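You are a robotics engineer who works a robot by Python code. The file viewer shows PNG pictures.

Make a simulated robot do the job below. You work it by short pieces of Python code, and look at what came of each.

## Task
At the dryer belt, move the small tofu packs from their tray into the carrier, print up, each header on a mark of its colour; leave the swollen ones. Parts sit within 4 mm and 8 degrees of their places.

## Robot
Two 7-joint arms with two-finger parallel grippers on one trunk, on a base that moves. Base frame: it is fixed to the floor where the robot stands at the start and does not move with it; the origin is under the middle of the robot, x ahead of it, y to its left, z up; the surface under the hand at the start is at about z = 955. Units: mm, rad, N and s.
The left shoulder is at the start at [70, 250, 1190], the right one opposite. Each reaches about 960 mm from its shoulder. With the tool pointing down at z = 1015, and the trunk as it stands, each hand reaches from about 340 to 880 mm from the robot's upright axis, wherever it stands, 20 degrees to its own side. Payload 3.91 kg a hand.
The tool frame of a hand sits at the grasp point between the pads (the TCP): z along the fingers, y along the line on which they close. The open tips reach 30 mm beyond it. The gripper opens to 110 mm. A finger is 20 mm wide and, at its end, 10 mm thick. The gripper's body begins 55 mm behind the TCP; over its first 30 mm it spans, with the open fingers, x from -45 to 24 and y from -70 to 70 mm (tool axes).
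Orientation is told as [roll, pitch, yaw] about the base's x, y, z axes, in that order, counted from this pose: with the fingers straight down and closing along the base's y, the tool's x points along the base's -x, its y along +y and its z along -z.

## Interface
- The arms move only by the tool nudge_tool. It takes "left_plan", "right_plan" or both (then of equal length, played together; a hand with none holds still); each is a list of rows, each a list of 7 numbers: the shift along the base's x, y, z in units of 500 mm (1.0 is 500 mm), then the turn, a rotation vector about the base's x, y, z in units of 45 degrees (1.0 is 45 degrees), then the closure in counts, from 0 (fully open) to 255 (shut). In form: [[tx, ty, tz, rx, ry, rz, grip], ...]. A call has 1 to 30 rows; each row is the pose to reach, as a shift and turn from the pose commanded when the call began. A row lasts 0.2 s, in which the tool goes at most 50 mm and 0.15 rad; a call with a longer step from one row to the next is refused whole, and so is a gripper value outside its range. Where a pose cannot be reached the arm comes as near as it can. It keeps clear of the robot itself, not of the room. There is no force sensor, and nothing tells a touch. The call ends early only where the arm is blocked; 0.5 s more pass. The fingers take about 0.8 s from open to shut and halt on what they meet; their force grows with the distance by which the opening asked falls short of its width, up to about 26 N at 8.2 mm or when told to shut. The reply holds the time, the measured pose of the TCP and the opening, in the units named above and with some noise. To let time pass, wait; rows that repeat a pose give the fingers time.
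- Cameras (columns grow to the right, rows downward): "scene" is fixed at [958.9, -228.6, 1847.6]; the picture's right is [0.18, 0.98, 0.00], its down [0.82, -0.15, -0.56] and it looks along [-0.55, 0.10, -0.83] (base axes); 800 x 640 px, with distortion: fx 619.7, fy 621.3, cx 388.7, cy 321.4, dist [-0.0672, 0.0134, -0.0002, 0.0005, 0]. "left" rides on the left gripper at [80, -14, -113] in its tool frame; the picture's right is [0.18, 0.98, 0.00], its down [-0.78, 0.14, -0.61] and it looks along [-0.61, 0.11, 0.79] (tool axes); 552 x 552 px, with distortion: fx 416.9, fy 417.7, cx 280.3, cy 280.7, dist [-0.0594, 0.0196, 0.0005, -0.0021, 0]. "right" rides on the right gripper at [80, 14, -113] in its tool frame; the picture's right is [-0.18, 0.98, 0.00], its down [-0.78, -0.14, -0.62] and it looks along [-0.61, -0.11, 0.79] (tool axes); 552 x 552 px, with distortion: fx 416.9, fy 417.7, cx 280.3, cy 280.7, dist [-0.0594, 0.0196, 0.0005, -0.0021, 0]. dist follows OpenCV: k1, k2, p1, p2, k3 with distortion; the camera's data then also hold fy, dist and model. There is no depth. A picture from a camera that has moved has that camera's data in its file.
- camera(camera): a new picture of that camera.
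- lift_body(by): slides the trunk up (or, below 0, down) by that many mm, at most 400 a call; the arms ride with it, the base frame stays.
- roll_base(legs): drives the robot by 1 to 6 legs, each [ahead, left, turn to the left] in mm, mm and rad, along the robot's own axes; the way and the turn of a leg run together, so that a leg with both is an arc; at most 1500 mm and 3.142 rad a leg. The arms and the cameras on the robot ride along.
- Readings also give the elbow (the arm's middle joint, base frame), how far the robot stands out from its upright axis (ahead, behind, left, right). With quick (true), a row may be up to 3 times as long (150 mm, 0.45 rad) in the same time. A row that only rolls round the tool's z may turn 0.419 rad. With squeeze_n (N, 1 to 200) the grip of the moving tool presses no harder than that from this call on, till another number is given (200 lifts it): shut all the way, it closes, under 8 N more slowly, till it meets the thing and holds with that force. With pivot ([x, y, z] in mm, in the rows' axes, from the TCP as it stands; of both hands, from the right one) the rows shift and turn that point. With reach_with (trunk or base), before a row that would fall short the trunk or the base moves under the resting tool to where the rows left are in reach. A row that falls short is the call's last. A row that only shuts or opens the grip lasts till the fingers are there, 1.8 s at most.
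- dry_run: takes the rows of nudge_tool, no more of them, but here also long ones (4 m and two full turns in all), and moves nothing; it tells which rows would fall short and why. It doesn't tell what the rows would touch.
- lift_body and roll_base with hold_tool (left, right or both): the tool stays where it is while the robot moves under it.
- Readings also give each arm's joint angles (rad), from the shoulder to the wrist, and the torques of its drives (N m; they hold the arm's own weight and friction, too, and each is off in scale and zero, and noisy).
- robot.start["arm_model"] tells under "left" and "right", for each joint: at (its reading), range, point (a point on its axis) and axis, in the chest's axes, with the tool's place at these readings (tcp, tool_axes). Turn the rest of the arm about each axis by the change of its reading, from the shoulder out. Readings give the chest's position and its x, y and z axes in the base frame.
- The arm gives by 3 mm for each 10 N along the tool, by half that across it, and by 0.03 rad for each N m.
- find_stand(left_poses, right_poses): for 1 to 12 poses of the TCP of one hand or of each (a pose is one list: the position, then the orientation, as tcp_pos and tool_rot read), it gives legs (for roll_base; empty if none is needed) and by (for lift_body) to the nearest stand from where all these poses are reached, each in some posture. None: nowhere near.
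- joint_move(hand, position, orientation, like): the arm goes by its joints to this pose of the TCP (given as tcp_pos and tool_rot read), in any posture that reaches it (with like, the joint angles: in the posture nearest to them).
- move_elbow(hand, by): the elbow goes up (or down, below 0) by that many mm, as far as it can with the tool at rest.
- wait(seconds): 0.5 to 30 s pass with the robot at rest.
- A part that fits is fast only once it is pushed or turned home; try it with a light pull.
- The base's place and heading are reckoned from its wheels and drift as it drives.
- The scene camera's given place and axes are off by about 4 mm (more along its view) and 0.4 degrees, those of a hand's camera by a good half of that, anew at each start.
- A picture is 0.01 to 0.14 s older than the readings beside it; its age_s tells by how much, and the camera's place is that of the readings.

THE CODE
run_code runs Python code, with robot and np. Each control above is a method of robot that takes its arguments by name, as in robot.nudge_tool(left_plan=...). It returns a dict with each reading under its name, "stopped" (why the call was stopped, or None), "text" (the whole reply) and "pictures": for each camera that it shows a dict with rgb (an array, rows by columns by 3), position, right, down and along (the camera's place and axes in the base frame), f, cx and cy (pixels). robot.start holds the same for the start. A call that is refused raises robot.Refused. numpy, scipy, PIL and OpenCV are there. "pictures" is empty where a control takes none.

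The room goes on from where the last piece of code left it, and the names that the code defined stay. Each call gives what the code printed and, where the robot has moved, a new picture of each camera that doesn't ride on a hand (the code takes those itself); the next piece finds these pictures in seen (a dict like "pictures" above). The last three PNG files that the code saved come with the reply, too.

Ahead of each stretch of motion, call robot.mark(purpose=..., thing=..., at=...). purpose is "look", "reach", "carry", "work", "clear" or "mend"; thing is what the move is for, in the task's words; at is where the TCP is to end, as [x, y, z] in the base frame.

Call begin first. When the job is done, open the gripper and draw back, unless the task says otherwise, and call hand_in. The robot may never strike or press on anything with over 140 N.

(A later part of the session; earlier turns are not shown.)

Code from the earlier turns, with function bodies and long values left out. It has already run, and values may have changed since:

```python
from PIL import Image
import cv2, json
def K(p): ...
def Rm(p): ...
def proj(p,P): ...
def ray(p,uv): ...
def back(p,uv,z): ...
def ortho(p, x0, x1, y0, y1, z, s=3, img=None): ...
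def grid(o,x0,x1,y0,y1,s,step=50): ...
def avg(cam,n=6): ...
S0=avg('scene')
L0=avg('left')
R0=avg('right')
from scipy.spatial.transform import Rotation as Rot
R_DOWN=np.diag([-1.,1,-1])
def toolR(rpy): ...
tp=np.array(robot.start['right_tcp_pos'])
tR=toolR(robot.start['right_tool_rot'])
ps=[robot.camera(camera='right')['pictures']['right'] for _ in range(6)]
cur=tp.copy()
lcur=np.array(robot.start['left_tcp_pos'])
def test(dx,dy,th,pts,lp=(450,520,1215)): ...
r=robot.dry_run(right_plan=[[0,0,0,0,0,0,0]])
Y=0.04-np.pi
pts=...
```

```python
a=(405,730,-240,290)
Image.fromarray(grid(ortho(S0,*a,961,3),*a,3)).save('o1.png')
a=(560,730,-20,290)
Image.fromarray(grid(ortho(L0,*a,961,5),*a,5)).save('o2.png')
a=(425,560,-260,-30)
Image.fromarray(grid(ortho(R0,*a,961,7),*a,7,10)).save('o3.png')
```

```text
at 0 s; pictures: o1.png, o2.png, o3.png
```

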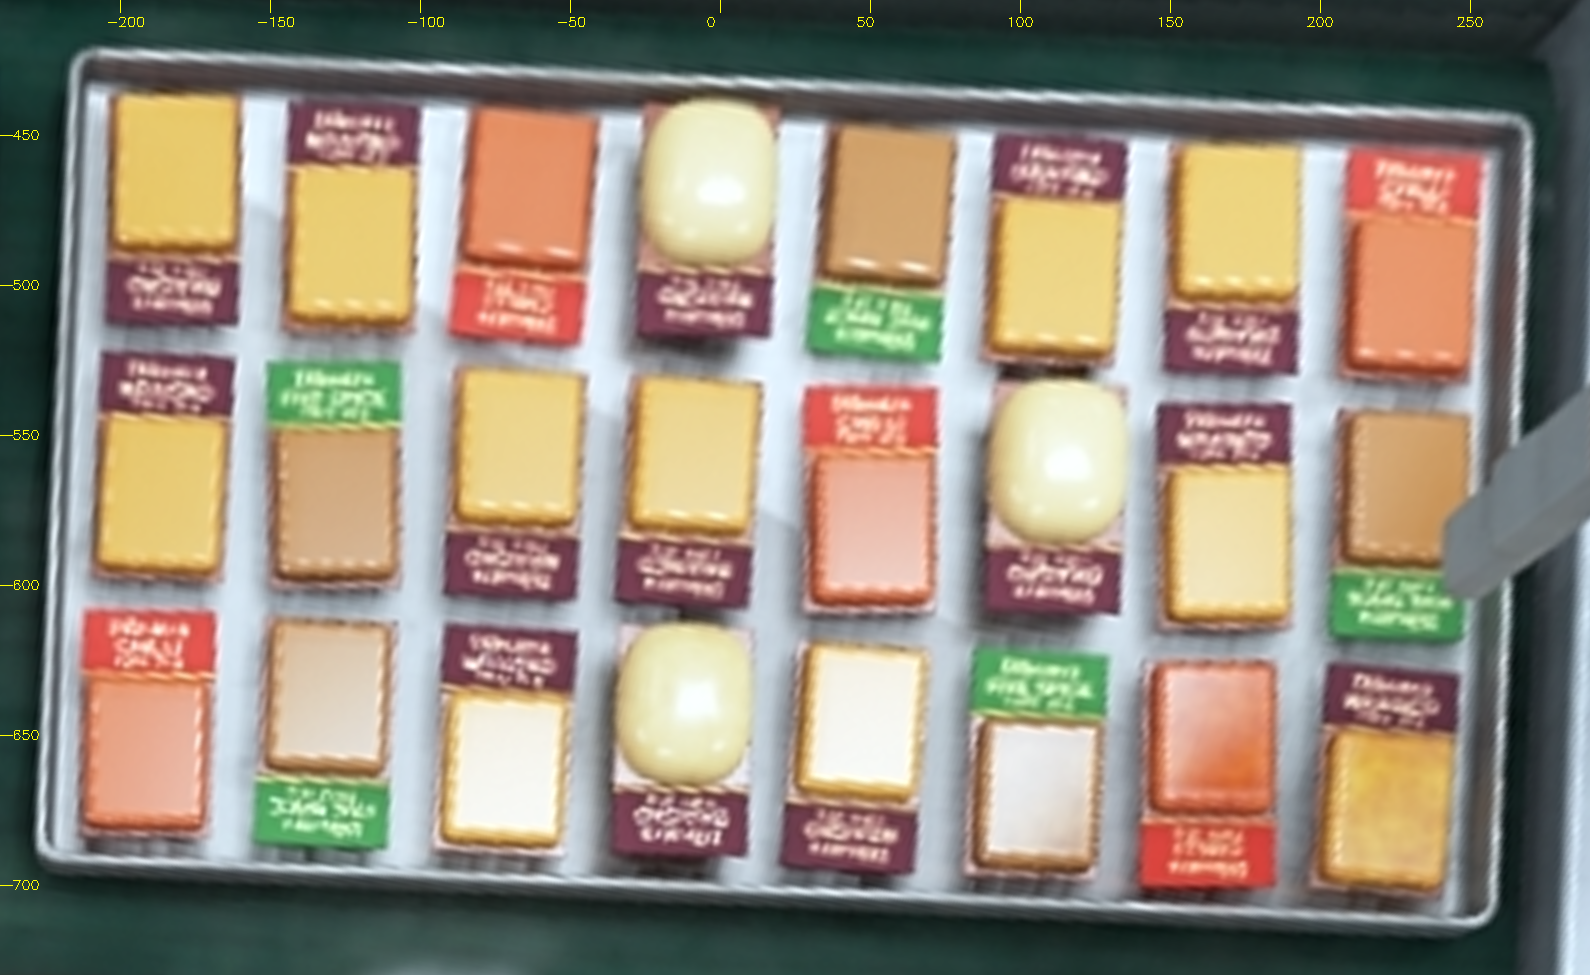

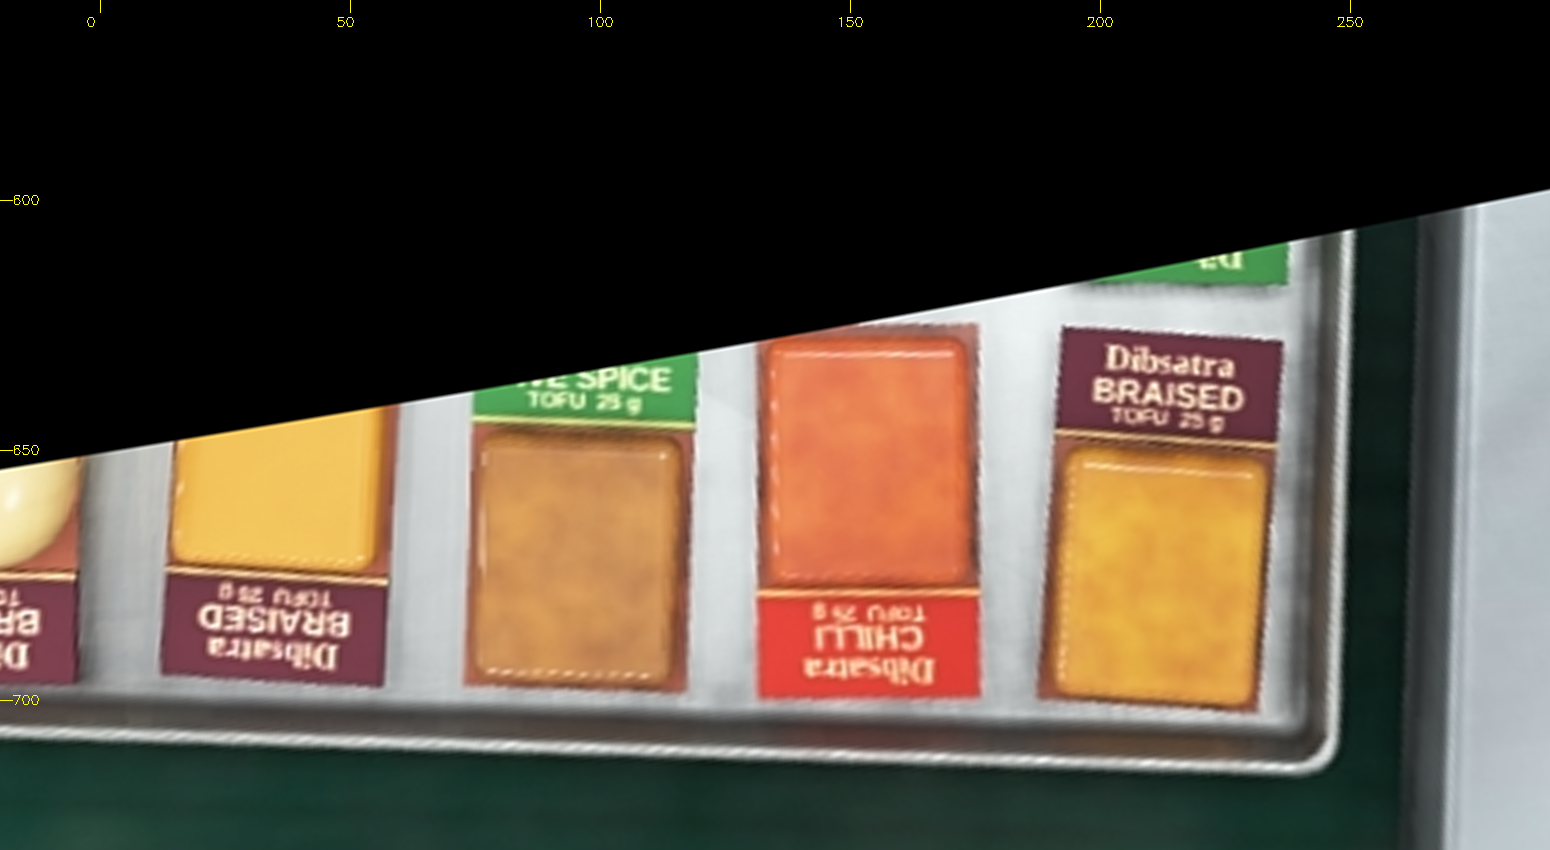

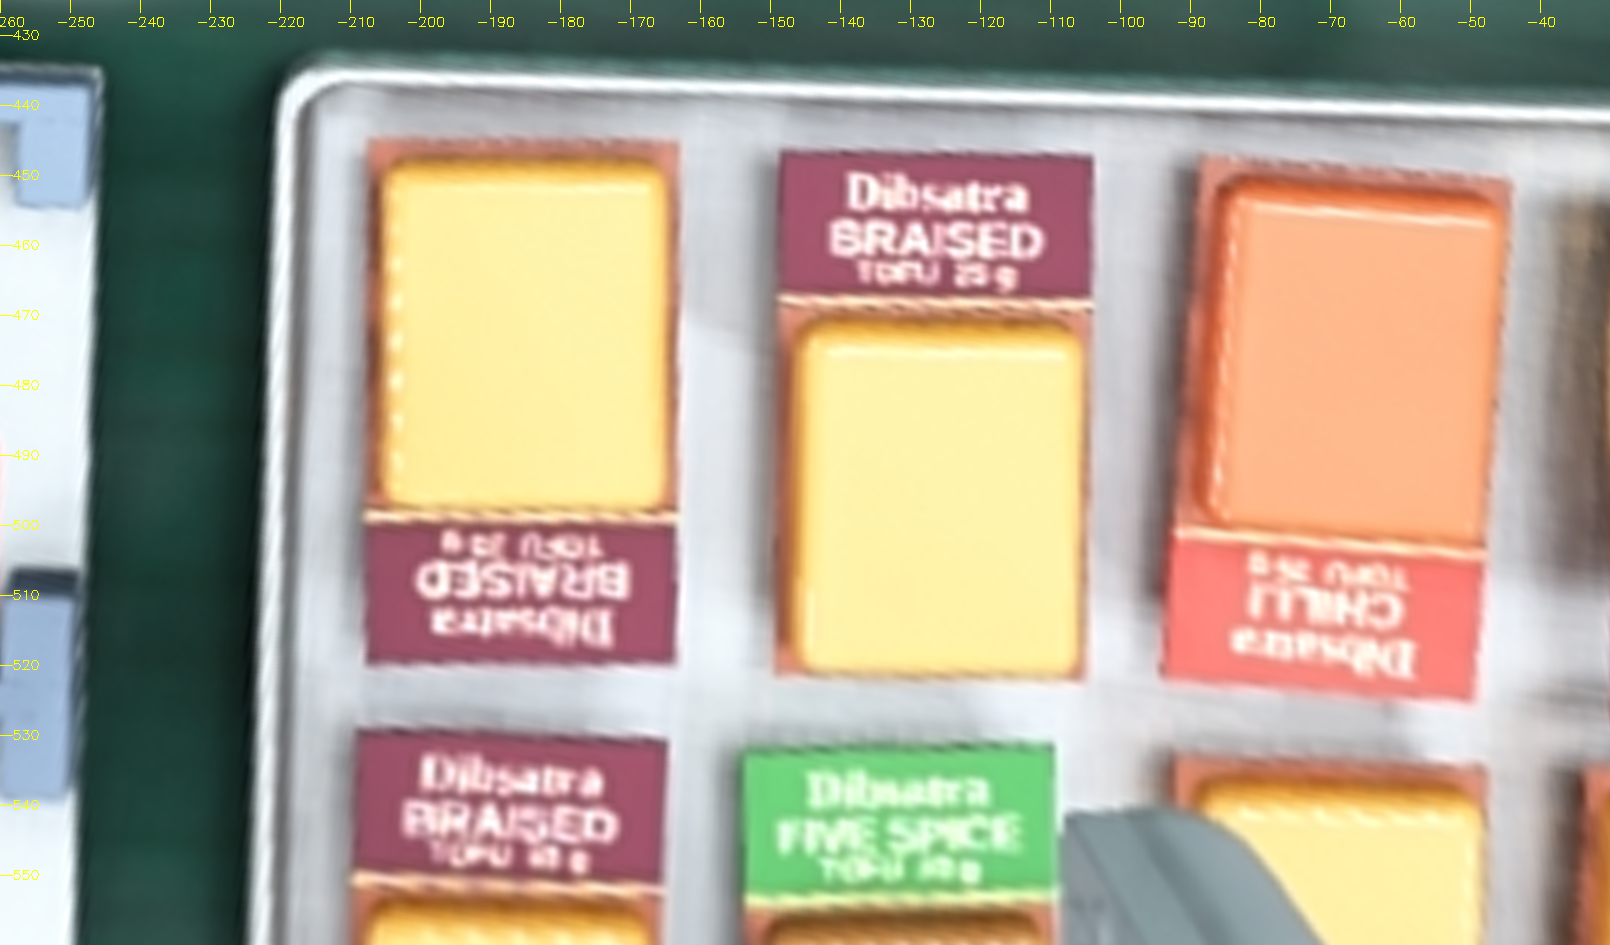

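```python
from scipy.ndimage import map_coordinates, gaussian_filter1d
from scipy.optimize import least_squares
def samp(p,P):
    uv=proj(p,P); im=p['rgb'].astype(float)
    return np.stack([map_coordinates(im[...,c],[uv[...,1],uv[...,0]],order=1,mode='nearest') for c in range(3)],-1),uv
def inside(p,uv):
    h,w=p['rgb'].shape[:2]
    ok=(uv[...,0]>2)&(uv[...,0]<w-3)&(uv[...,1]>2)&(uv[...,1]<h-3)
    if 'mask' in p:
        ok&=~p['mask'][np.clip(uv[...,1].round().astype(int),0,h-1),np.clip(uv[...,0].round().astype(int),0,w-1)]
    return ok
def feat(c): # how far from grey, plus darkness
    return (c[...,0]-c[...,2]).clip(0,None)*0+np.abs(c[...,0]-c[...,1])+np.abs(c[...,0]-c[...,2])*0.5-c.min(-1)*1.0
def edge(p,z,pts,n,rng):
    # pts Nx2, n outward normal; returns offset of the inside->outside fall of feat
    t=np.arange(-rng-1,rng+1.01,0.1)
    P=pts[:,None,:]+t[None,:,None]*n; P=np.concatenate([P,np.full(P.shape[:2]+(1,),z)],-1)
    c,uv=samp(p,P); ok=inside(p,uv).all(1)
    px=np.linalg.norm(uv[:,-1]-uv[:,0],axis=1).mean()/(t[-1]-t[0])
    g=-gaussian_filter1d(feat(c),max(0.6/px,0.25)/0.1,axis=1,order=1,mode='nearest')
    g[:,:10]=-9;g[:,-10:]=-9
    i=g.argmax(1); s=g.max(1)/0.1/px
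    return t[i],s,ok&(i>10)&(i<len(t)-11)
def fitU(p,z,x,y,a,W,side=(3,17),rng=3,it=3):
    # (x,y) middle of the end edge, a: direction (angle) of its outward normal
    for k in range(it):
        u=np.array([np.cos(a),np.sin(a)]); v=np.array([-u[1],u[0]]); c=np.array([x,y]); A=[];b=[];cnt=[]
        s=np.linspace(-W/2+5,W/2-5,17); d,st,ok=edge(p,z,c+s[:,None]*v,u,rng); ok&=st>6
        A+=[[1,0,-si,0] for si in s[ok]]; b+=list(d[ok]); cnt.append(ok.mean())
        for sg in(1,-1):
            s=-np.linspace(*side,12); d,st,ok=edge(p,z,c+s[:,None]*u+sg*W/2*v,sg*v,rng); ok&=st>6
            A+=[[0,sg,sg*si,.5] for si in s[ok]]; b+=list(d[ok]); cnt.append(ok.mean())
        if min(cnt)<0.45: return None
        A=np.array(A);b=np.array(b)
        r=least_squares(lambda q:A@q-b,np.zeros(4),loss='soft_l1',f_scale=0.2); q=r.x
        x,y=c+q[0]*u+q[1]*v; a+=q[2]; Wm=W+q[3]; rng=max(rng*0.6,1.6)
    return dict(x=x,y=y,a=a,W=Wm,res=np.median(np.abs(A@q-b)),cnt=min(cnt))
TR=['bF bN rF sF gF bN bF rN','bN gN bF bF rN sF bN gF','rN gF bN sF bF gN rF bN']; TR=[r.split() for r in TR]
CA=['gN bF rN bN gF bN rF','gF bN bF rF bN bF gN','rN bF gF bN rF bN bF']; CA=[r.split() for r in CA]
TH=0.043
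def rot2(a): return np.array([[np.cos(a),-np.sin(a)],[np.sin(a),np.cos(a)]])
hs={};ms={}
for r in range(3):
  for c in range(8):
    ctr=np.array([473,-181.5])+rot2(-TH*-1).T.T@np.array([0,0])+np.array([np.cos(TH)*86.5*r+np.sin(TH)*58.8*c,-np.sin(TH)*86.5*r+np.cos(TH)*58.8*c])
    a=-TH+(0 if TR[r][c][1]=='F' else np.pi)
    e=ctr+37.5*np.array([np.cos(a),np.sin(a)])
    f=fitU(S0,961,*e,a,44,rng=4.5); hs[r,c]=f
    print(r,c,TR[r][c],e.round(1),f and {k:round(float(v),3) for k,v in f.items()})
```

```text
0 0 bF [ 510.5 -183.1] {'x': 513.629, 'y': -182.878, 'a': -0.006, 'W': 44.141, 'res': 0.091, 'cnt': 1.0}
0 1 bN [ 438.1 -121.1] {'x': 439.333, 'y': -121.787, 'a': 3.097, 'W': 43.805, 'res': 0.116, 'cnt': 1.0}
0 2 rF [515.5 -65.6] {'x': 519.263, 'y': -68.737, 'a': -0.093, 'W': 44.289, 'res': 0.102, 'cnt': 1.0}
0 3 sF [518.   -6.9] {'x': 519.123, 'y': -4.186, 'a': 0.132, 'W': 45.166, 'res': 0.472, 'cnt': 0.917}
0 4 gF [520.6  51.9] {'x': 525.082, 'y': 50.44, 'a': -0.085, 'W': 45.092, 'res': 0.164, 'cnt': 1.0}
0 5 bN [448.2 113.8] {'x': 450.719, 'y': 113.613, 'a': 3.079, 'W': 44.386, 'res': 0.125, 'cnt': 1.0}
0 6 bF [525.6 169.4] {'x': 529.924, 'y': 169.893, 'a': -0.027, 'W': 44.383, 'res': 0.109, 'cnt': 1.0}
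0 7 rN [453.2 231.3] {'x': 455.943, 'y': 231.601, 'a': 3.067, 'W': 44.774, 'res': 0.108, 'cnt': 1.0}
1 0 bN [ 522.  -183.6] {'x': 522.806, 'y': -184.012, 'a': 3.084, 'W': 44.394, 'res': 0.141, 'cnt': 1.0}
1 1 gN [ 524.5 -124.9] {'x': 525.092, 'y': -128.778, 'a': 3.138, 'W': 44.769, 'res': 0.101, 'cnt': 1.0}
1 2 bF [601.9 -69.3] {'x': 604.525, 'y': -70.314, 'a': -0.054, 'W': 44.213, 'res': 0.084, 'cnt': 1.0}
1 3 bF [604.5 -10.6] {'x': 607.097, 'y': -12.927, 'a': -0.051, 'W': 44.721, 'res': 0.119, 'cnt': 1.0}
1 4 rN [532.1  51.4] {'x': 533.583, 'y': 50.031, 'a': 3.124, 'W': 44.684, 'res': 0.099, 'cnt': 1.0}
1 5 sF [609.5 106.9] {'x': 609.909, 'y': 110.157, 'a': -0.013, 'W': 45.865, 'res': 0.107, 'cnt': 1.0}
1 6 bN [537.1 168.9] {'x': 539.379, 'y': 167.811, 'a': 3.136, 'W': 44.426, 'res': 0.077, 'cnt': 1.0}
1 7 gF [614.6 224.4] {'x': 619.405, 'y': 224.767, 'a': -0.047, 'W': 45.079, 'res': 0.114, 'cnt': 1.0}
2 0 rN [ 608.4 -187.3] {'x': 608.369, 'y': -190.155, 'a': 3.112, 'W': 44.35, 'res': 0.107, 'cnt': 1.0}
2 1 gF [ 685.8 -131.8] {'x': 688.284, 'y': -133.626, 'a': -0.051, 'W': 44.929, 'res': 0.139, 'cnt': 1.0}
2 2 bN [613.4 -69.8] {'x': 614.163, 'y': -69.695, 'a': 3.072, 'W': 44.379, 'res': 0.084, 'cnt': 1.0}
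2 3 sF [690.9 -14.3] {'x': 691.808, 'y': -13.824, 'a': 0.006, 'W': 45.724, 'res': 0.134, 'cnt': 1.0}
2 4 bF [693.4  44.4] {'x': 696.05, 'y': 41.91, 'a': -0.082, 'W': 44.558, 'res': 0.109, 'cnt': 1.0}
2 5 gN [621.  106.4] {'x': 621.833, 'y': 106.856, 'a': 3.073, 'W': 45.421, 'res': 0.109, 'cnt': 1.0}
2 6 rF [698.5 161.9] {'x': 701.632, 'y': 162.179, 'a': 0.006, 'W': 45.226, 'res': 0.106, 'cnt': 1.0}
2 7 bN [626.1 223.9] {'x': 627.717, 'y': 224.434, 'a': 3.05, 'W': 44.37, 'res': 0.107, 'cnt': 1.0}
at 0 s; pictures: none, as the robot has not moved
```

```python
for r in range(3):
  for c in range(7):
    ctr=np.array([470.5,-281.5])+np.array([np.cos(TH)*86.5*r+np.sin(TH)*62.9*(c-6),-np.sin(TH)*86.5*r+np.cos(TH)*62.9*(c-6)])
    a=-TH+(np.pi if CA[r][c][1]=='F' else 0)
    e=ctr-8.5*np.array([np.cos(a),np.sin(a)])
    f=fitU(S0,958,*e,a,42,side=(4,16),rng=4.5); ms[r,c]=f
    print(r,c,CA[r][c],e.round(1),f and {k:round(float(v),3) for k,v in f.items()})
def fingermask(p,tp,tR,w):
    m=np.zeros(p['rgb'].shape[:2],np.uint8)
    for sy in(-1,1):
        for (z0,z1,t) in((4,32,12),(-45,8,19)):
            pts=np.array([[x,sy*y,z] for x in(-12,12) for y in(w/2-1.5,w/2+t) for z in(z0,z1)])
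            cv2.fillConvexPoly(m,cv2.convexHull(proj(p,tp+pts@tR.T).astype(np.int32)),1)
    return m>0
def body_mask(side):
    m=np.zeros((552,552),np.uint8)
    poly=[[0,340],[552,288],[552,552],[0,552]] if side=='right' else [[0,300],[552,365],[552,552],[0,552]]
    cv2.fillConvexPoly(m,np.array(poly,np.int32),1); return m>0
def nominal(side):
    sg=1 if side=='right' else -1
    return np.array([80,14*sg,-113.])
R0['mask']=fingermask(R0,tp,tR,110)|body_mask('right')
lR=toolR(robot.start['left_tool_rot']); L0['mask']=fingermask(L0,lcur,lR,110)|body_mask('left')
obs0={}
for nm,p,off in(('R0',R0,(8,-2.5)),('L0',L0,(-1,-9.5))):
  for (r,c),f in hs.items():
    if TR[r][c][0]=='s': continue
    g=fitU(p,961,f['x']+off[0],f['y']+off[1],f['a'],44,rng=4.5)
    if g: print(nm,'h',r,c,{k:round(float(v),3) for k,v in g.items()}); obs0[nm,'h',r,c]=g
for (r,c),f in ms.items():
    g=fitU(R0,958,f['x']+6,f['y']-.5,f['a'],42,side=(4,16),rng=4.5)
    if g: print('R0 m',r,c,{k:round(float(v),3) for k,v in g.items()}); obs0['R0','m',r,c]=g
```

```text
0 0 gN [ 445.8 -658.2] {'x': 446.668, 'y': -657.58, 'a': -0.041, 'W': 42.546, 'res': 0.097, 'cnt': 1.0}
0 1 bF [ 465.5 -596.1] {'x': 466.612, 'y': -595.231, 'a': 3.088, 'W': 41.773, 'res': 0.095, 'cnt': 1.0}
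0 2 rN [ 451.2 -532.5] {'x': 452.498, 'y': -531.553, 'a': -0.052, 'W': 42.523, 'res': 0.045, 'cnt': 1.0}
0 3 bN [ 453.9 -469.7] {'x': 455.088, 'y': -468.515, 'a': -0.055, 'W': 41.96, 'res': 0.072, 'cnt': 1.0}
0 4 gF [ 473.6 -407.5] {'x': 474.96, 'y': -406.235, 'a': 3.099, 'W': 42.514, 'res': 0.037, 'cnt': 1.0}
0 5 bN [ 459.3 -344. ] {'x': 460.898, 'y': -342.443, 'a': -0.049, 'W': 41.729, 'res': 0.026, 'cnt': 1.0}
0 6 rF [ 479.  -281.9] {'x': 480.991, 'y': -280.146, 'a': 3.094, 'W': 42.416, 'res': 0.062, 'cnt': 1.0}
1 0 gF [ 549.2 -662.6] {'x': 548.146, 'y': -661.951, 'a': 3.101, 'W': 42.392, 'res': 0.078, 'cnt': 1.0}
1 1 bN [ 534.9 -599.1] {'x': 534.213, 'y': -598.229, 'a': -0.047, 'W': 41.953, 'res': 0.063, 'cnt': 1.0}
1 2 bF [ 554.6 -537. ] {'x': 554.318, 'y': -535.751, 'a': 3.091, 'W': 41.816, 'res': 0.13, 'cnt': 1.0}
1 3 rF [ 557.3 -474.1] {'x': 557.006, 'y': -472.809, 'a': 3.093, 'W': 42.301, 'res': 0.058, 'cnt': 1.0}
1 4 bN [ 543.  -410.5] {'x': 543.011, 'y': -409.107, 'a': -0.053, 'W': 41.951, 'res': 0.057, 'cnt': 1.0}
1 5 bF [ 562.7 -348.4] {'x': 563.052, 'y': -346.867, 'a': 3.102, 'W': 41.484, 'res': 0.065, 'cnt': 1.0}
1 6 gN [ 548.4 -284.9] {'x': 549.289, 'y': -283.272, 'a': -0.051, 'W': 42.777, 'res': 0.024, 'cnt': 1.0}
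2 0 rN [ 618.6 -665.6] {'x': 616.097, 'y': -664.827, 'a': -0.047, 'W': 42.544, 'res': 0.095, 'cnt': 1.0}
2 1 bF [ 638.3 -603.5] {'x': 635.504, 'y': -602.402, 'a': 3.092, 'W': 41.891, 'res': 0.119, 'cnt': 1.0}
2 2 gF [ 641.  -540.7] {'x': 638.093, 'y': -539.344, 'a': 3.093, 'W': 42.589, 'res': 0.086, 'cnt': 1.0}
2 3 bN [ 626.7 -477.1] {'x': 624.559, 'y': -475.61, 'a': -0.041, 'W': 42.262, 'res': 0.057, 'cnt': 1.0}
2 4 rF [ 646.4 -415. ] {'x': 644.013, 'y': -413.516, 'a': 3.095, 'W': 42.144, 'res': 0.017, 'cnt': 1.0}
2 5 bN [ 632.1 -351.4] {'x': 630.361, 'y': -349.688, 'a': -0.037, 'W': 41.968, 'res': 0.013, 'cnt': 1.0}
2 6 bF [ 651.8 -289.3] {'x': 650.003, 'y': -287.534, 'a': 3.089, 'W': 41.911, 'res': 0.066, 'cnt': 1.0}
R0 h 0 0 {'x': 519.853, 'y': -185.691, 'a': -0.002, 'W': 44.622, 'res': 0.076, 'cnt': 1.0}
R0 h 0 1 {'x': 446.729, 'y': -126.363, 'a': 3.127, 'W': 45.139, 'res': 0.029, 'cnt': 1.0}
R0 h 0 2 {'x': 523.735, 'y': -72.13, 'a': -0.073, 'W': 45.501, 'res': 0.104, 'cnt': 1.0}
R0 h 1 0 {'x': 529.585, 'y': -186.872, 'a': 3.099, 'W': 44.57, 'res': 0.041, 'cnt': 1.0}
R0 h 2 0 {'x': 613.785, 'y': -191.79, 'a': 3.123, 'W': 44.83, 'res': 0.057, 'cnt': 1.0}
L0 h 2 4 {'x': 696.139, 'y': 34.182, 'a': -0.056, 'W': 44.923, 'res': 0.074, 'cnt': 1.0}
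L0 h 2 6 {'x': 699.615, 'y': 153.674, 'a': 0.003, 'W': 44.4, 'res': 0.023, 'cnt': 1.0}
L0 h 2 7 {'x': 626.59, 'y': 214.45, 'a': 3.074, 'W': 44.411, 'res': 0.053, 'cnt': 1.0}
R0 m 0 4 {'x': 482.894, 'y': -406.332, 'a': 3.114, 'W': 41.784, 'res': 0.022, 'cnt': 1.0}
R0 m 0 5 {'x': 468.778, 'y': -343.73, 'a': -0.034, 'W': 41.703, 'res': 0.035, 'cnt': 1.0}
R0 m 0 6 {'x': 486.988, 'y': -282.139, 'a': 3.106, 'W': 41.936, 'res': 0.016, 'cnt': 1.0}
R0 m 1 5 {'x': 568.709, 'y': -346.973, 'a': 3.105, 'W': 41.569, 'res': 0.081, 'cnt': 1.0}
R0 m 1 6 {'x': 554.389, 'y': -284.385, 'a': -0.035, 'W': 42.074, 'res': 0.049, 'cnt': 1.0}
R0 m 2 5 {'x': 635.456, 'y': -349.239, 'a': -0.029, 'W': 41.401, 'res': 0.09, 'cnt': 1.0}
R0 m 2 6 {'x': 653.896, 'y': -287.599, 'a': 3.112, 'W': 41.613, 'res': 0.076, 'cnt': 1.0}
at 0 s; pictures: none, as the robot has not moved
```

```python
MR={'right':Rm(R0)@tR,'left':Rm(L0)@lR}   # rows: camera axes in tool frame
def cam_from(base,tP,tRm,side,m):
    # m: mount correction (3 mm, 3 rad) in tool frame
    Rc=MR[side]@Rot.from_rotvec(m[3:]).as_matrix().T@tRm.T
    q=dict(base); q['position']=tP+tRm@(nominal(side)+m[:3]); q['right'],q['down'],q['along']=Rc; return q
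def cam_adj(base,m):
    Rc=Rm(base)@Rot.from_rotvec(m[3:]).as_matrix().T
    q=dict(base); q['position']=base['position']+m[:3]; q['right'],q['down'],q['along']=Rc; return q
def pix(p,f,z,W0):
    b=(f['W']-W0)/2*0   # no bias correction
    return proj(p,np.array([f['x']-b*np.cos(f['a']),f['y']-b*np.sin(f['a']),z]))
views={'R0':dict(p=R0,side='right',P=(tp+R0['position']-tR@nominal('right'))/2,R=tR),'L0':dict(p=L0,side='left',P=(lcur+L0['position']-lR@nominal('left'))/2,R=lR)}
OBS=[]
for k,f in hs.items():
    if TR[k[0]][k[1]][0]!='s': OBS.append(('S',('h',)+k,pix(S0,f,961,44)))
for k,f in ms.items(): OBS.append(('S',('m',)+k,pix(S0,f,958,42)))
for (nm,t,r,c),f in obs0.items(): OBS.append((nm,(t,r,c),pix(views[nm]['p'],f,961 if t=='h' else 958,44)))
def c6(x,y,ox): return np.array([(x+ox+.5)/6-.5,(y+900+.5)/6-.5])
FING=[([10,-55,30],c6(512,425,300)),([-10,-55,30],c6(622,657,300)),([10,55,30],c6(155,136,2400)),([-10,55,30],c6(155,425,2400))]
def BA(OBS,views,FING,verbose=True):
    keys=sorted({o[1] for o in OBS}); ki={k:i for i,k in enumerate(keys)}; vn=list(views)
    x0=np.zeros(21+6*len(vn)+2*len(keys)); x0[18:20]=961,958
    o=21+6*len(vn)
    for k in keys:
        ob=[q for q in OBS if q[1]==k][0]; x0[o+2*ki[k]:o+2*ki[k]+2]=back(S0 if ob[0]=='S' else views[ob[0]]['p'],ob[2],960)[0,:2]
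    grp={}
    for q in OBS: grp.setdefault(q[0],[]).append(q)
    def cams(x):
        C={'S':cam_adj(S0,x[:6])}
        for i,n in enumerate(vn):
            v=views[n]; d=x[21+6*i:27+6*i]
            C[n]=cam_from(v['p'],v['P']+d[:3],Rot.from_rotvec(d[3:]).as_matrix()@v['R'],v['side'],x[6:12] if v['side']=='right' else x[12:18])
        return C
    def res(x,split=False):
        C=cams(x); out=[]
        for n,g in grp.items():
            P=np.array([[*x[o+2*ki[q[1]]:o+2*ki[q[1]]+2],x[18] if q[1][0]=='h' else x[19]] for q in g])
            out.append(((proj(C[n],P)-np.array([q[2] for q in g]))/(0.2 if n=='S' else 0.4)).ravel())
        cf=cam_from(R0,np.zeros(3),np.eye(3),'right',x[6:12])
        out.append(((proj(cf,np.array([f[0] for f in FING],float))-np.array([f[1] for f in FING]))/1.0).ravel())
        out+=[x[:3]/5,x[3:6]/.007,x[6:9]/2.3,x[9:12]/.004,x[12:15]/2.3,x[15:18]/.004,[x[20]]]
        for i,n in enumerate(vn):
            sp,sr=views[n].get('sig',(0.5,0.0012)); out+=[x[21+6*i:24+6*i]/sp,x[24+6*i:27+6*i]/sr]
        return out if split else np.concatenate(out)
    r=least_squares(res,x0,loss='soft_l1',f_scale=1.5,x_scale='jac'); x=r.x
    sd=np.sqrt(np.diag(np.linalg.pinv(r.jac.T@r.jac)))
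    if verbose:
        np.set_printoptions(precision=4,suppress=True,linewidth=160)
        print('scene',x[:6],'\nright',x[6:12],sd[6:12],'\nleft',x[12:18],'\nz',x[18:20],sd[18:20])
        sp=res(x,True)
        for n,e in zip(list(grp)+['fing'],sp): print(n,len(e)//2,'rms',np.sqrt(np.mean(e**2)).round(2), x[21+6*vn.index(n):27+6*vn.index(n)] if n in vn else (e.round(1) if n=='fing' else ''))
    return dict(x=x,C=cams(x),pts={k:x[o+2*i:o+2*i+2] for k,i in ki.items()},zh=x[18],zm=x[19],mount=x[6:12])
B=BA(OBS,views,FING)
for k in [('h',0,0),('h',2,0),('h',2,7),('h',0,7),('m',0,0),('m',2,0),('m',0,6),('m',2,6)]: print(k,B['pts'][k])
```

```text
scene [-3.2532 -0.9271 -8.8094  0.0033 -0.0071  0.0115] 
right [-1.2546  0.7651  2.682   0.0015  0.0005  0.0002] [0.5384 0.6143 0.6019 0.0032 0.003  0.0026] 
left [-1.2398  2.317   0.4258 -0.0032 -0.0014 -0.0011] 
z [959.8954 954.6891] [2.4598 2.5196]
S 42 rms 0.23 
R0 12 rms 0.34 [-0.0252 -0.0823  0.0775 -0.0001  0.0001 -0.0003]
L0 3 rms 0.37 [ 0.0552  0.0916 -0.02    0.0002 -0.0001  0.0001]
fing 4 rms 0.96 [ 0.3 -0.7  0.5  2.3  0.3 -0.3 -1.1 -0.4]
('h', 0, 0) [ 521.2913 -186.4599]
('h', 2, 0) [ 614.8231 -192.5727]
('h', 2, 7) [628.8496 218.3088]
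('h', 0, 7) [459.2323 222.7994]
('m', 0, 0) [ 460.5471 -656.3233]
('m', 2, 0) [ 627.6227 -662.1384]
('m', 0, 6) [ 489.2626 -283.0483]
('m', 2, 6) [ 656.4203 -288.5319]
at 0 s; pictures: none, as the robot has not moved
```

```python
def cnt(w): return float(np.clip(255*(1-w/110),0,255))
def packc(key,PT):
    f=hs[key]; a=f['a']-0.0115*0+DA; u=np.array([np.cos(a),np.sin(a)]); return PT[('h',)+key]-47*u,a
DA=B['x'][5]
c,a=packc((1,4),B['pts']); print(c,a)
robot.mark(purpose='reach',thing='small tofu pack (chilli)',at=[c[0],c[1],986])
r=robot.roll_base(legs=[[0,0,0.2]])
print(r['text'])
```

```text
[585.089   43.8133] 3.1353869138503576
time_s: 1.6
left_tcp_pos: [632.9, 310.6, 1214.7]
left_tool_rot: [0.001, 0.0, 0.199]
left_gripper_width: 110.1
left_joint angles: [1.848, 0.485, -1.45, 1.25, -1.412, 1.881, -2.337]
left_joint torques: [23.99, 0.31, 5.77, -3.75, -0.17, 0.3, -0.05]
left_elbow: [326.3, 490.7, 1291.7]
right_tcp_pos: [482.3, -133.4, 1206.5]
right_tool_rot: [0.001, 0.001, 0.196]
right_gripper_width: 110.0
right_joint angles: [1.702, 0.864, -1.107, 2.073, -1.199, 2.011, -1.827]
right_joint torques: [18.41, -2.15, 9.18, -2.15, 0.12, 0.11, -0.16]
right_elbow: [438.7, -465.0, 1236.5]
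trunk travel left (down, up): [-625.0, 315.0]
robot x, y, heading: [0.6, -2.9, 0.195]
stands out: [737.0, 290.0, 497.0, 622.0]
chest position: [4.9, 0.6, 1189.5]
chest axes: [[0.9805, 0.1967, -0.0042], [-0.1967, 0.9805, 0.0], [0.0041, 0.0008, 1.0]]
at 2 s; pictures: scene
```

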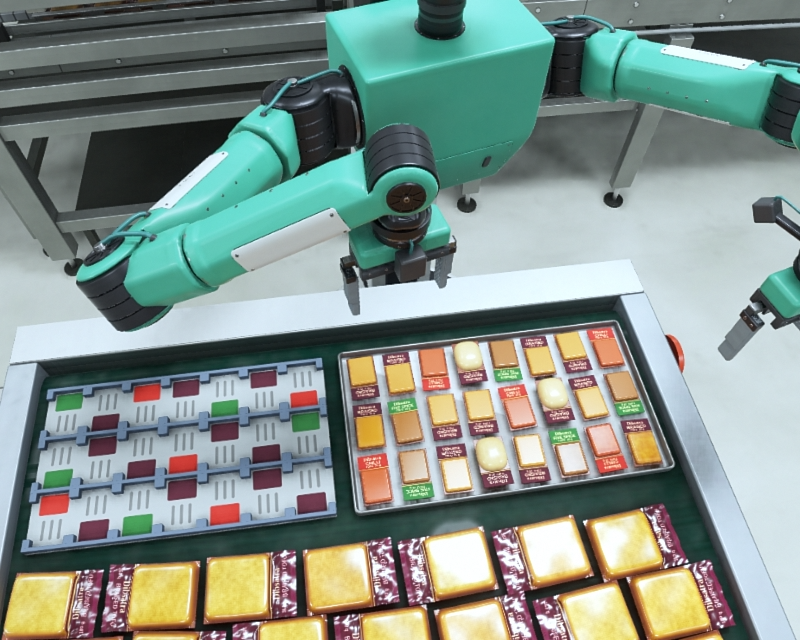

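```python
from scipy.interpolate import CubicSpline
LOG=[]
def snap(r,name,n=3):
    p=avg('right',n); P=np.array(r['right_tcp_pos']); Rr=toolR(r['right_tool_rot']); w=r['right_gripper_width']
    v=dict(p=p,side='right',Pm=P,Rm=Rr,w=w,cmd=cmdP.copy(),yaw=cmdYaw,name=name)
    Rc=Rm(p).T@MR['right']; Pc=p['position']-Rc@nominal('right')
    v['Pc'],v['Rc']=Pc,Rc; v['P']=(P+Pc)/2; v['R']=Rot.from_matrix([Rr,Rc]).mean().as_matrix()
    p['mask']=fingermask(p,Pc,Rc,w)|body_mask('right')
    e=lambda M:Rot.from_matrix(M@R_DOWN@Rot.from_euler('z',-cmdYaw).as_matrix()).as_rotvec()
    print(name,'cmd',cmdP.round(1),round(cmdYaw,3),'| tcp-cmd',(P-cmdP).round(1),e(Rr).round(4),'| cam-cmd',(Pc-cmdP).round(1),e(Rc).round(4),'w',w,'stopped',r['stopped'])
    LOG.append(v); return v
cmdP=np.array(r['right_tcp_pos']); cmdYaw=0.198
V1=snap(r,'R1')
def rows_from(seq):
    return [[*((np.array(P)-cmdP)/500),0,0,(y-cmdYaw)/(np.pi/4),g] for P,y,g in seq]
def play(seq,left=None,**kw):
    global cmdP,cmdYaw
    rows=rows_from(seq); assert len(rows)<=30,len(rows)
    if left is not None: kw['left_plan']=left
    r=robot.nudge_tool(right_plan=[[float(v) for v in q] for q in rows],**kw)
    cmdP=np.array(seq[-1][0],float); cmdYaw=seq[-1][1]
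    if r['stopped']: print('STOPPED',r['text'])
    return r
def ease(n,k=2.0):
    w=np.minimum(1,np.minimum(np.arange(n)+.7,np.arange(n)[::-1]+.7)/(k+.7)); return np.cumsum(w)/w.sum()
def bez(ps,t):
    ps=[np.array(p,float) for p in ps]
    while len(ps)>1: ps=[a*(1-t)+b*t for a,b in zip(ps[:-1],ps[1:])]
    return ps[0]
WOPEN=48.5
H=np.array([c[0],c[1],1018.]); n=10; s=ease(n)
tt=np.linspace(0,1,400); cv=np.array([bez([cmdP,H+[0,0,70],H],t) for t in tt]); L=np.r_[0,np.cumsum(np.linalg.norm(np.diff(cv,axis=0),axis=1))]
yaw1=a-np.pi
seq=[(np.array([np.interp(si*L[-1],L,cv[:,j]) for j in range(3)]),cmdYaw+(yaw1-cmdYaw)*si,cnt(110+(WOPEN-110)*min(1,si*1.3))) for si in s]
dl=np.array([385,517,1214.7])-np.array(r['left_tcp_pos'])
left=[[*map(float,dl*si/500),0,0,0,0] for si in s]
print(robot.dry_run(right_plan=[[float(v) for v in q] for q in rows_from(seq)],left_plan=left)['text'])
r=play(seq,left); V2=snap(r,'R2'); print(r['text'])
Image.fromarray(np.hstack([V1['p']['rgb'],V2['p']['rgb']])).resize((1656,828),Image.LANCZOS).save('hands.png')
```

```text
R1 cmd [ 482.3 -133.4 1206.5] 0.198 | tcp-cmd [0. 0. 0.] [ 0.0008  0.0012 -0.002 ] | cam-cmd [ 0.2 -0.4  1. ] [-0.0003  0.0031  0.0015] w 110.0 stopped None
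every row is in reach
R2 cmd [ 585.1   43.8 1018. ] -0.006 | tcp-cmd [-1.1  0.6  1.4] [ 0.001  -0.      0.0012] | cam-cmd [-1.4 -1.1  1.8] [0.0021 0.0035 0.0007] w 49.1 stopped None
time_s: 4.7
left_tcp_pos: [385.2, 516.2, 1216.5]
left_tool_rot: [0.001, 0.0, 0.199]
left_gripper_width: 110.1
left_joint angles: [2.073, 1.251, -1.573, 1.857, -1.271, 1.976, -2.473]
left_joint torques: [12.55, -6.66, 4.1, -4.4, 0.0, 0.2, -0.06]
left_elbow: [72.5, 650.5, 1257.6]
right_tcp_pos: [584.0, 44.4, 1019.4]
right_tool_rot: [0.001, 0.0, -0.005]
right_gripper_width: 49.1
right_joint angles: [1.602, 0.478, -1.552, 1.705, -1.539, 1.595, -1.71]
right_joint torques: [24.72, -0.07, 11.05, -0.72, 0.07, 0.07, -0.22]
right_elbow: [506.4, -321.5, 1201.9]
left joints allow a turn about the tool's z of: [0.524, -5.411]
right joints allow a turn about the tool's z of: [4.712, -1.222]
trunk travel left (down, up): [-625.0, 315.0]
robot x, y, heading: [0.6, -2.9, 0.195]
stands out: [631.0, 290.0, 697.0, 482.0]
chest position: [3.4, 1.4, 1188.4]
chest axes: [[0.9805, 0.1963, -0.0036], [-0.1963, 0.9805, -0.0011], [0.0033, 0.0018, 1.0]]
at 5 s; pictures: scene, hands.png
```

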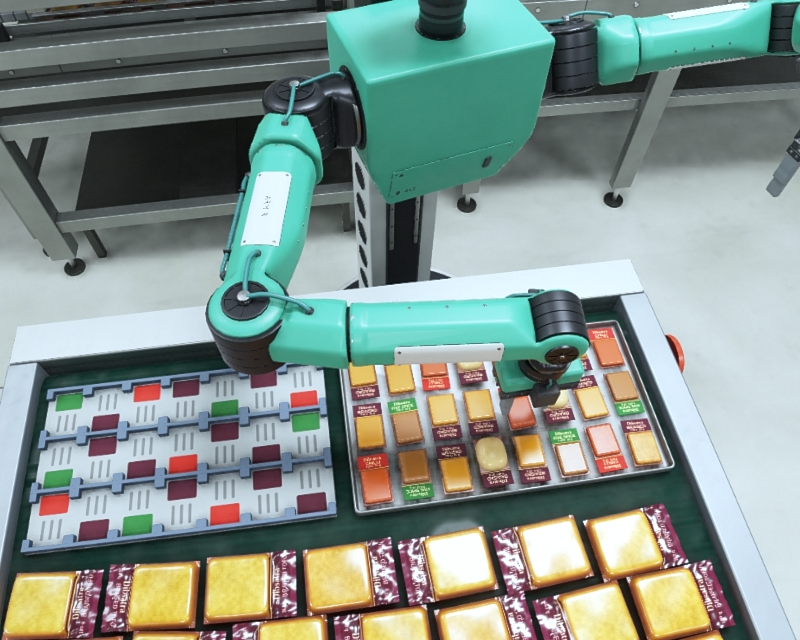

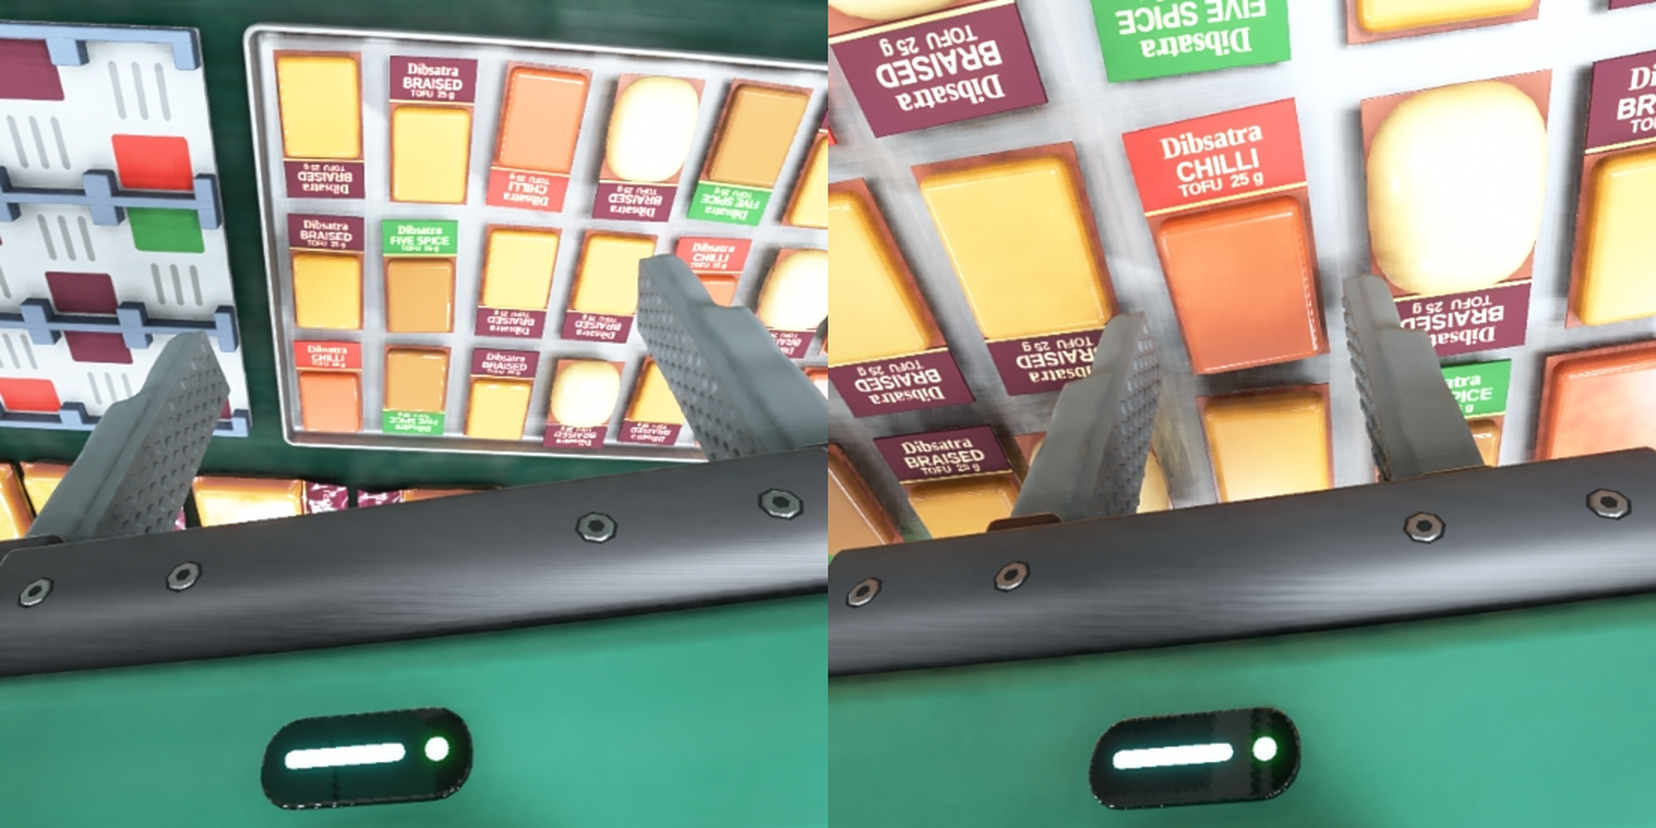

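```python
def calcam(v,B=None):
    B=B or globals()['B']
    return cam_from(v['p'],v['P'],v['R'],'right',B['mount'])
GONE=set(); FULL=set()
def addobs(v,name,rng=3.5,quiet=False):
    cam=calcam(v); n=0
    for k,P in B['pts'].items():
        t=k[0]
        if (t=='h' and k[1:] in GONE) or (t=='m' and k[1:] in FULL): continue
        z=B['zh'] if t=='h' else B['zm']; f0=(hs if t=='h' else ms)[k[1:]]
        if ((np.r_[P,z]-cam['position'])@Rm(cam)[2])/np.linalg.norm(np.r_[P,z]-cam['position'])<0.72: continue
        g=fitU(cam,z,*P,f0['a']+DA,44 if t=='h' else 42,side=(3,17) if t=='h' else (4,16),rng=rng)
        if g and g['res']<0.15 and g['cnt']>0.7 and abs(g['W']-(44.4 if t=='h' else 42))<1.5:
            OBS.append((name,k,proj(cam,np.array([g['x'],g['y'],z])))); n+=1
            if not quiet: print(name,k,(np.array([g['x'],g['y']])-P).round(2),'da',round(g['a']-f0['a']-DA,3),'W',round(g['W'],2),round(g['res'],2))
    if n: views[name]=v
    return n
views['R0']['sig']=(1.5,0.003); views['L0']['sig']=(1.5,0.003)
addobs(V1,'R1'); addobs(V2,'R2')
B=BA(OBS,views,FING)
def showfing(v,fn='f.png',box=(150,150,420,330),s=6):
    cf=cam_from(R0,np.zeros(3),np.eye(3),'right',B['mount']); x0,y0,x1,y1=box
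    big=cv2.resize(v['p']['rgb'][y0:y1,x0:x1],None,fx=s,fy=s,interpolation=cv2.INTER_CUBIC)
    for sy in(-1,1):
      for x in(-10,10):
        for y in(v['w']/2,v['w']/2+10):
          for z in (30,20,10,0):
            uv=(proj(cf,np.array([x,sy*y,z]))-[x0,y0]+.5)*s-.5
            cv2.circle(big,tuple(int(round(q)) for q in uv),3,(255,0,0) if z==30 else (0,0,255),-1)
    Image.fromarray(big).save(fn)
showfing(V2)
```

```text
R1 ('h', 0, 0) [-0.49 -0.84] da -0.01 W 44.16 0.07
R1 ('h', 0, 1) [ 0.09 -0.54] da 0.016 W 44.34 0.04
R1 ('h', 0, 2) [-0.42 -0.62] da 0.01 W 45.13 0.1
R1 ('h', 0, 4) [-0.67  0.06] da 0.001 W 45.69 0.09
R1 ('h', 1, 0) [-0.01 -0.85] da 0.007 W 44.63 0.03
R1 ('h', 1, 1) [ 0.45 -0.87] da 0.005 W 44.69 0.04
R1 ('h', 1, 2) [ 0.41 -0.35] da 0.013 W 44.62 0.09
R1 ('h', 2, 0) [-0.14 -1.14] da 0.01 W 44.68 0.06
R1 ('h', 2, 1) [-0.54 -0.94] da -0.006 W 44.82 0.1
R1 ('h', 2, 2) [ 0.3  -0.87] da 0.012 W 45.06 0.09
R1 ('m', 0, 6) [-0.57 -0.64] da -0.002 W 42.12 0.04
R1 ('m', 1, 5) [-0.69 -0.83] da -0.01 W 41.89 0.05
R1 ('m', 1, 6) [-0.38 -0.73] da 0.009 W 42.23 0.02
R1 ('m', 2, 5) [-0.23 -1.23] da -0.016 W 41.79 0.09
R2 ('h', 1, 4) [-0.42 -2.67] da 0.013 W 45.08 0.03
scene [ -6.3272  -3.1242 -11.2427   0.0046  -0.0067   0.0104] 
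right [-1.2446  0.9607  2.7683  0.0026  0.0002  0.0004] [0.4875 0.4934 0.5835 0.0025 0.0026 0.0023] 
left [-0.2847  0.3432 -0.223  -0.001  -0.0006 -0.0002] 
z [962.6378 957.248 ] [1.648  1.6232]
S 42 rms 0.36 
R0 12 rms 0.24 [-0.0623 -0.4455  0.6259  0.0002  0.0005 -0.0017]
L0 3 rms 0.37 [ 0.1208  0.1456  0.0947  0.0005 -0.0002  0.0001]
R1 14 rms 0.43 [ 0.0397 -0.1507  0.0057 -0.0002 -0.0001  0.0001]
R2 1 rms 0.09 [ 0.0022  0.2176 -0.0208  0.0001 -0.     -0.0001]
fing 4 rms 0.93 [ 0.2 -0.7  0.5  2.2  0.3 -0.3 -1.  -0.3]
at 5 s; pictures: f.png
```

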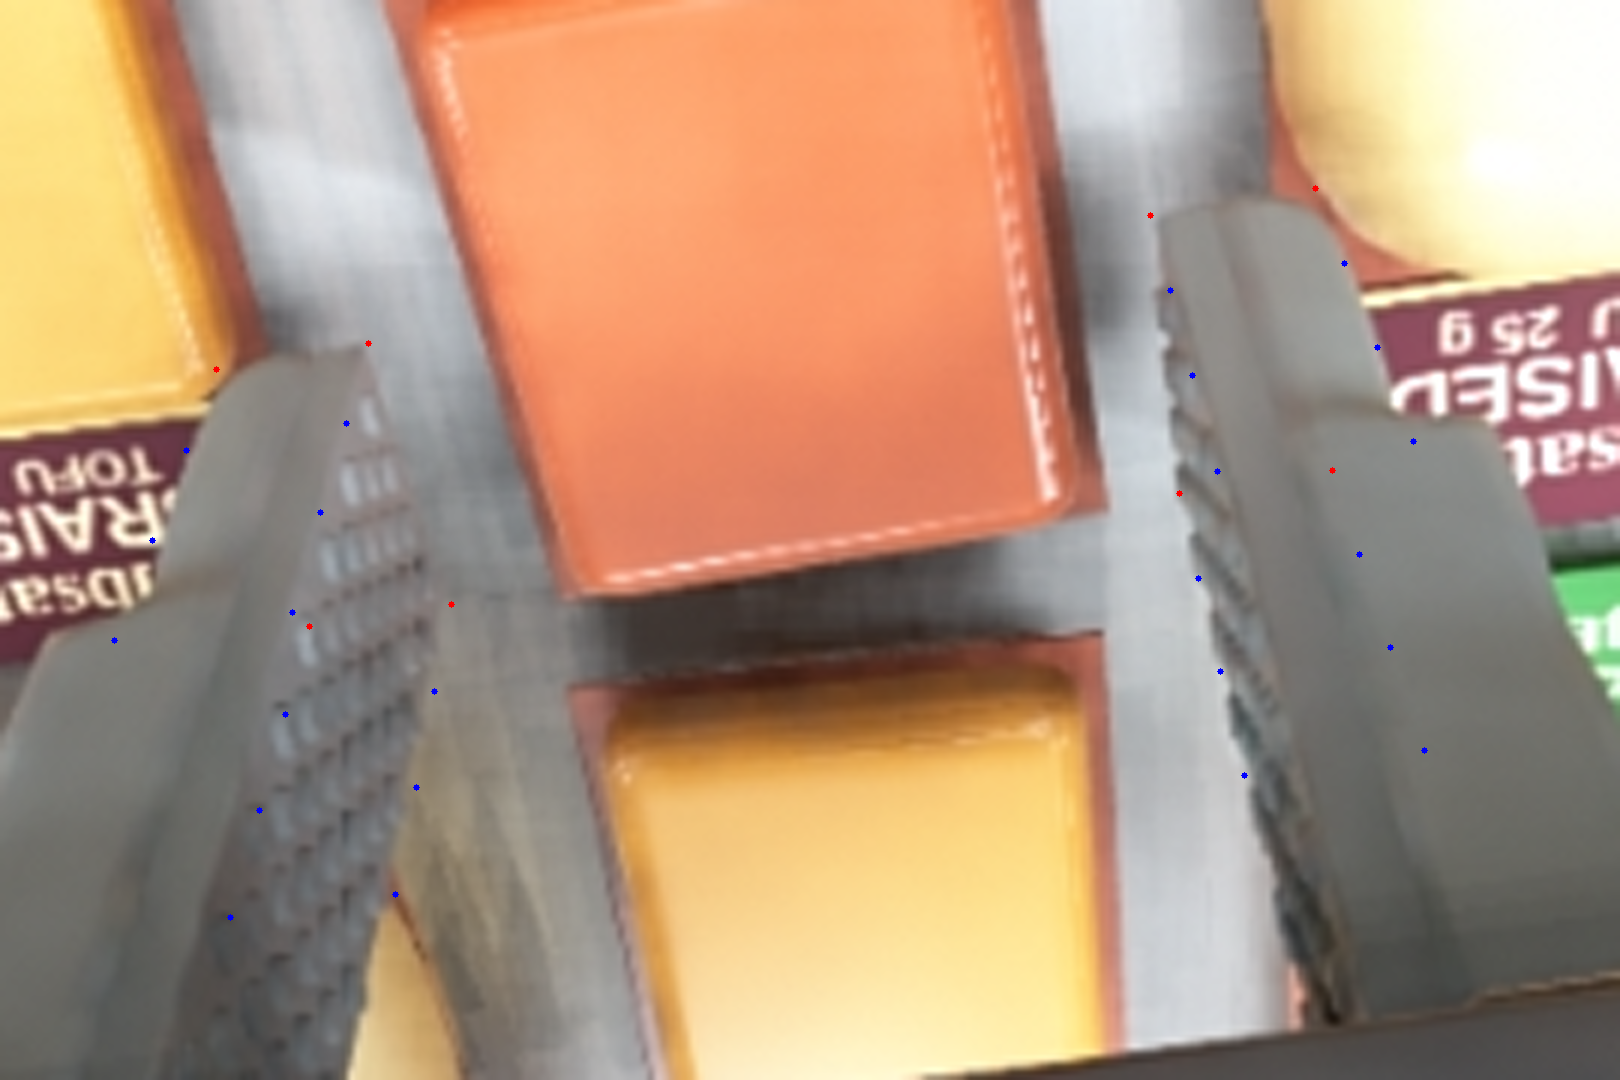

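```python
def c6b(x,y,x0=150,y0=150): return np.array([(x+.5)/6-.5+x0,(y+.5)/6-.5+y0])
FING=[([10,-55.5,30],c6(512,425,300)),([-10,-55.5,30],c6(622,657,300)),([10,55.5,30],c6(155,136,2400)),([-10,55.5,30],c6(155,425,2400)),
      ([10,-25.05,30],c6b(362,348)),([10,25.05,30],c6b(1160,217))]
B=BA(OBS,views,FING)
extra=[]
for name in('R0','R1','R2'):
    cam=B['C'][name]; cam['mask']=views[name]['p']['mask']
    for k,f in hs.items():
        if TR[k[0]][k[1]][0]=='s': continue
        P=B['pts'][('h',)+k]; a=f['a']+DA; u=np.array([np.cos(a),np.sin(a)])
        for t,Q,aa,side in(('h',P,a,(2,12)),('t',P-74*u,a+np.pi,(1.5,14))):
            if t=='h' and any(o[0]==name and o[1]==('h',)+k for o in OBS): continue
            d=(np.r_[Q,963]-cam['position']); 
            if d@Rm(cam)[2]/np.linalg.norm(d)<.72: continue
            if t=='t' and ((d[:2]@-u)/-d[2]>0.3 or abs(d[1]/d[2])>0.55): continue
            g=fitU(cam,B['zh'],*Q,aa,44.3,side=side,rng=2.5)
            if g and g['res']<0.15 and abs(g['W']-44.3)<1.5:
                print(name,t,k,(np.array([g['x'],g['y']])-Q).round(2),round(g['W'],2),round(g['res'],2),round(g['cnt'],2)); extra.append((name,(t,)+k,proj(cam,np.array([g['x'],g['y'],B['zh']]))))
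a=(500,680,-70,160); cam=B['C']['R2']
Image.fromarray(grid(ortho(cam,*a,B['zh'],6),*a,6,10)).save('o1.png')
```

```text
scene [ -6.5617  -2.9713 -10.127    0.0044  -0.0065   0.0104] 
right [-0.6319  1.043   1.7706  0.0025  0.0002  0.0005] [0.4624 0.4636 0.5491 0.0024 0.0025 0.0022] 
left [-0.0207  0.4137 -0.7272 -0.0009 -0.0004 -0.0002] 
z [963.3963 958.0231] [1.6325 1.6046]
S 42 rms 0.36 
R0 12 rms 0.24 [-0.0951 -0.5628  0.5911  0.0001  0.0005 -0.0018]
L0 3 rms 0.38 [ 0.0089  0.1752  0.3055  0.0004 -0.0001  0.0001]
R1 14 rms 0.43 [ 0.039  -0.1356 -0.0201 -0.0002 -0.0001  0.0001]
R2 1 rms 0.09 [ 0.02    0.2101 -0.0167  0.0001 -0.     -0.0001]
fing 6 rms 0.77 [ 0.1 -0.4  0.3  2.2  0.6  0.  -0.7 -0.4  0.4 -0.3 -0.7 -0.2]
R0 t (0, 0) [-0.4   1.05] 44.08 0.08 1.0
R0 t (2, 1) [-2.    0.12] 44.36 0.11 0.5
R1 t (0, 0) [-0.4   1.02] 44.0 0.05 1.0
R1 t (1, 2) [-0.41 -0.57] 44.56 0.1 1.0
R1 t (2, 1) [-1.5  -0.02] 44.08 0.09 1.0
R1 h (2, 4) [-0.19  0.25] 45.2 0.1 0.67
R2 h (0, 4) [-1.   -0.06] 44.32 0.02 0.92
R2 h (1, 2) [-0.18 -0.49] 44.99 0.05 0.92
R2 t (1, 3) [-0.81  1.02] 44.61 0.05 1.0
R2 h (2, 2) [-0.3 -0.7] 44.85 0.08 1.0
R2 t (2, 4) [-1.32 -0.56] 44.46 0.08 1.0
at 5 s; pictures: o1.png
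```

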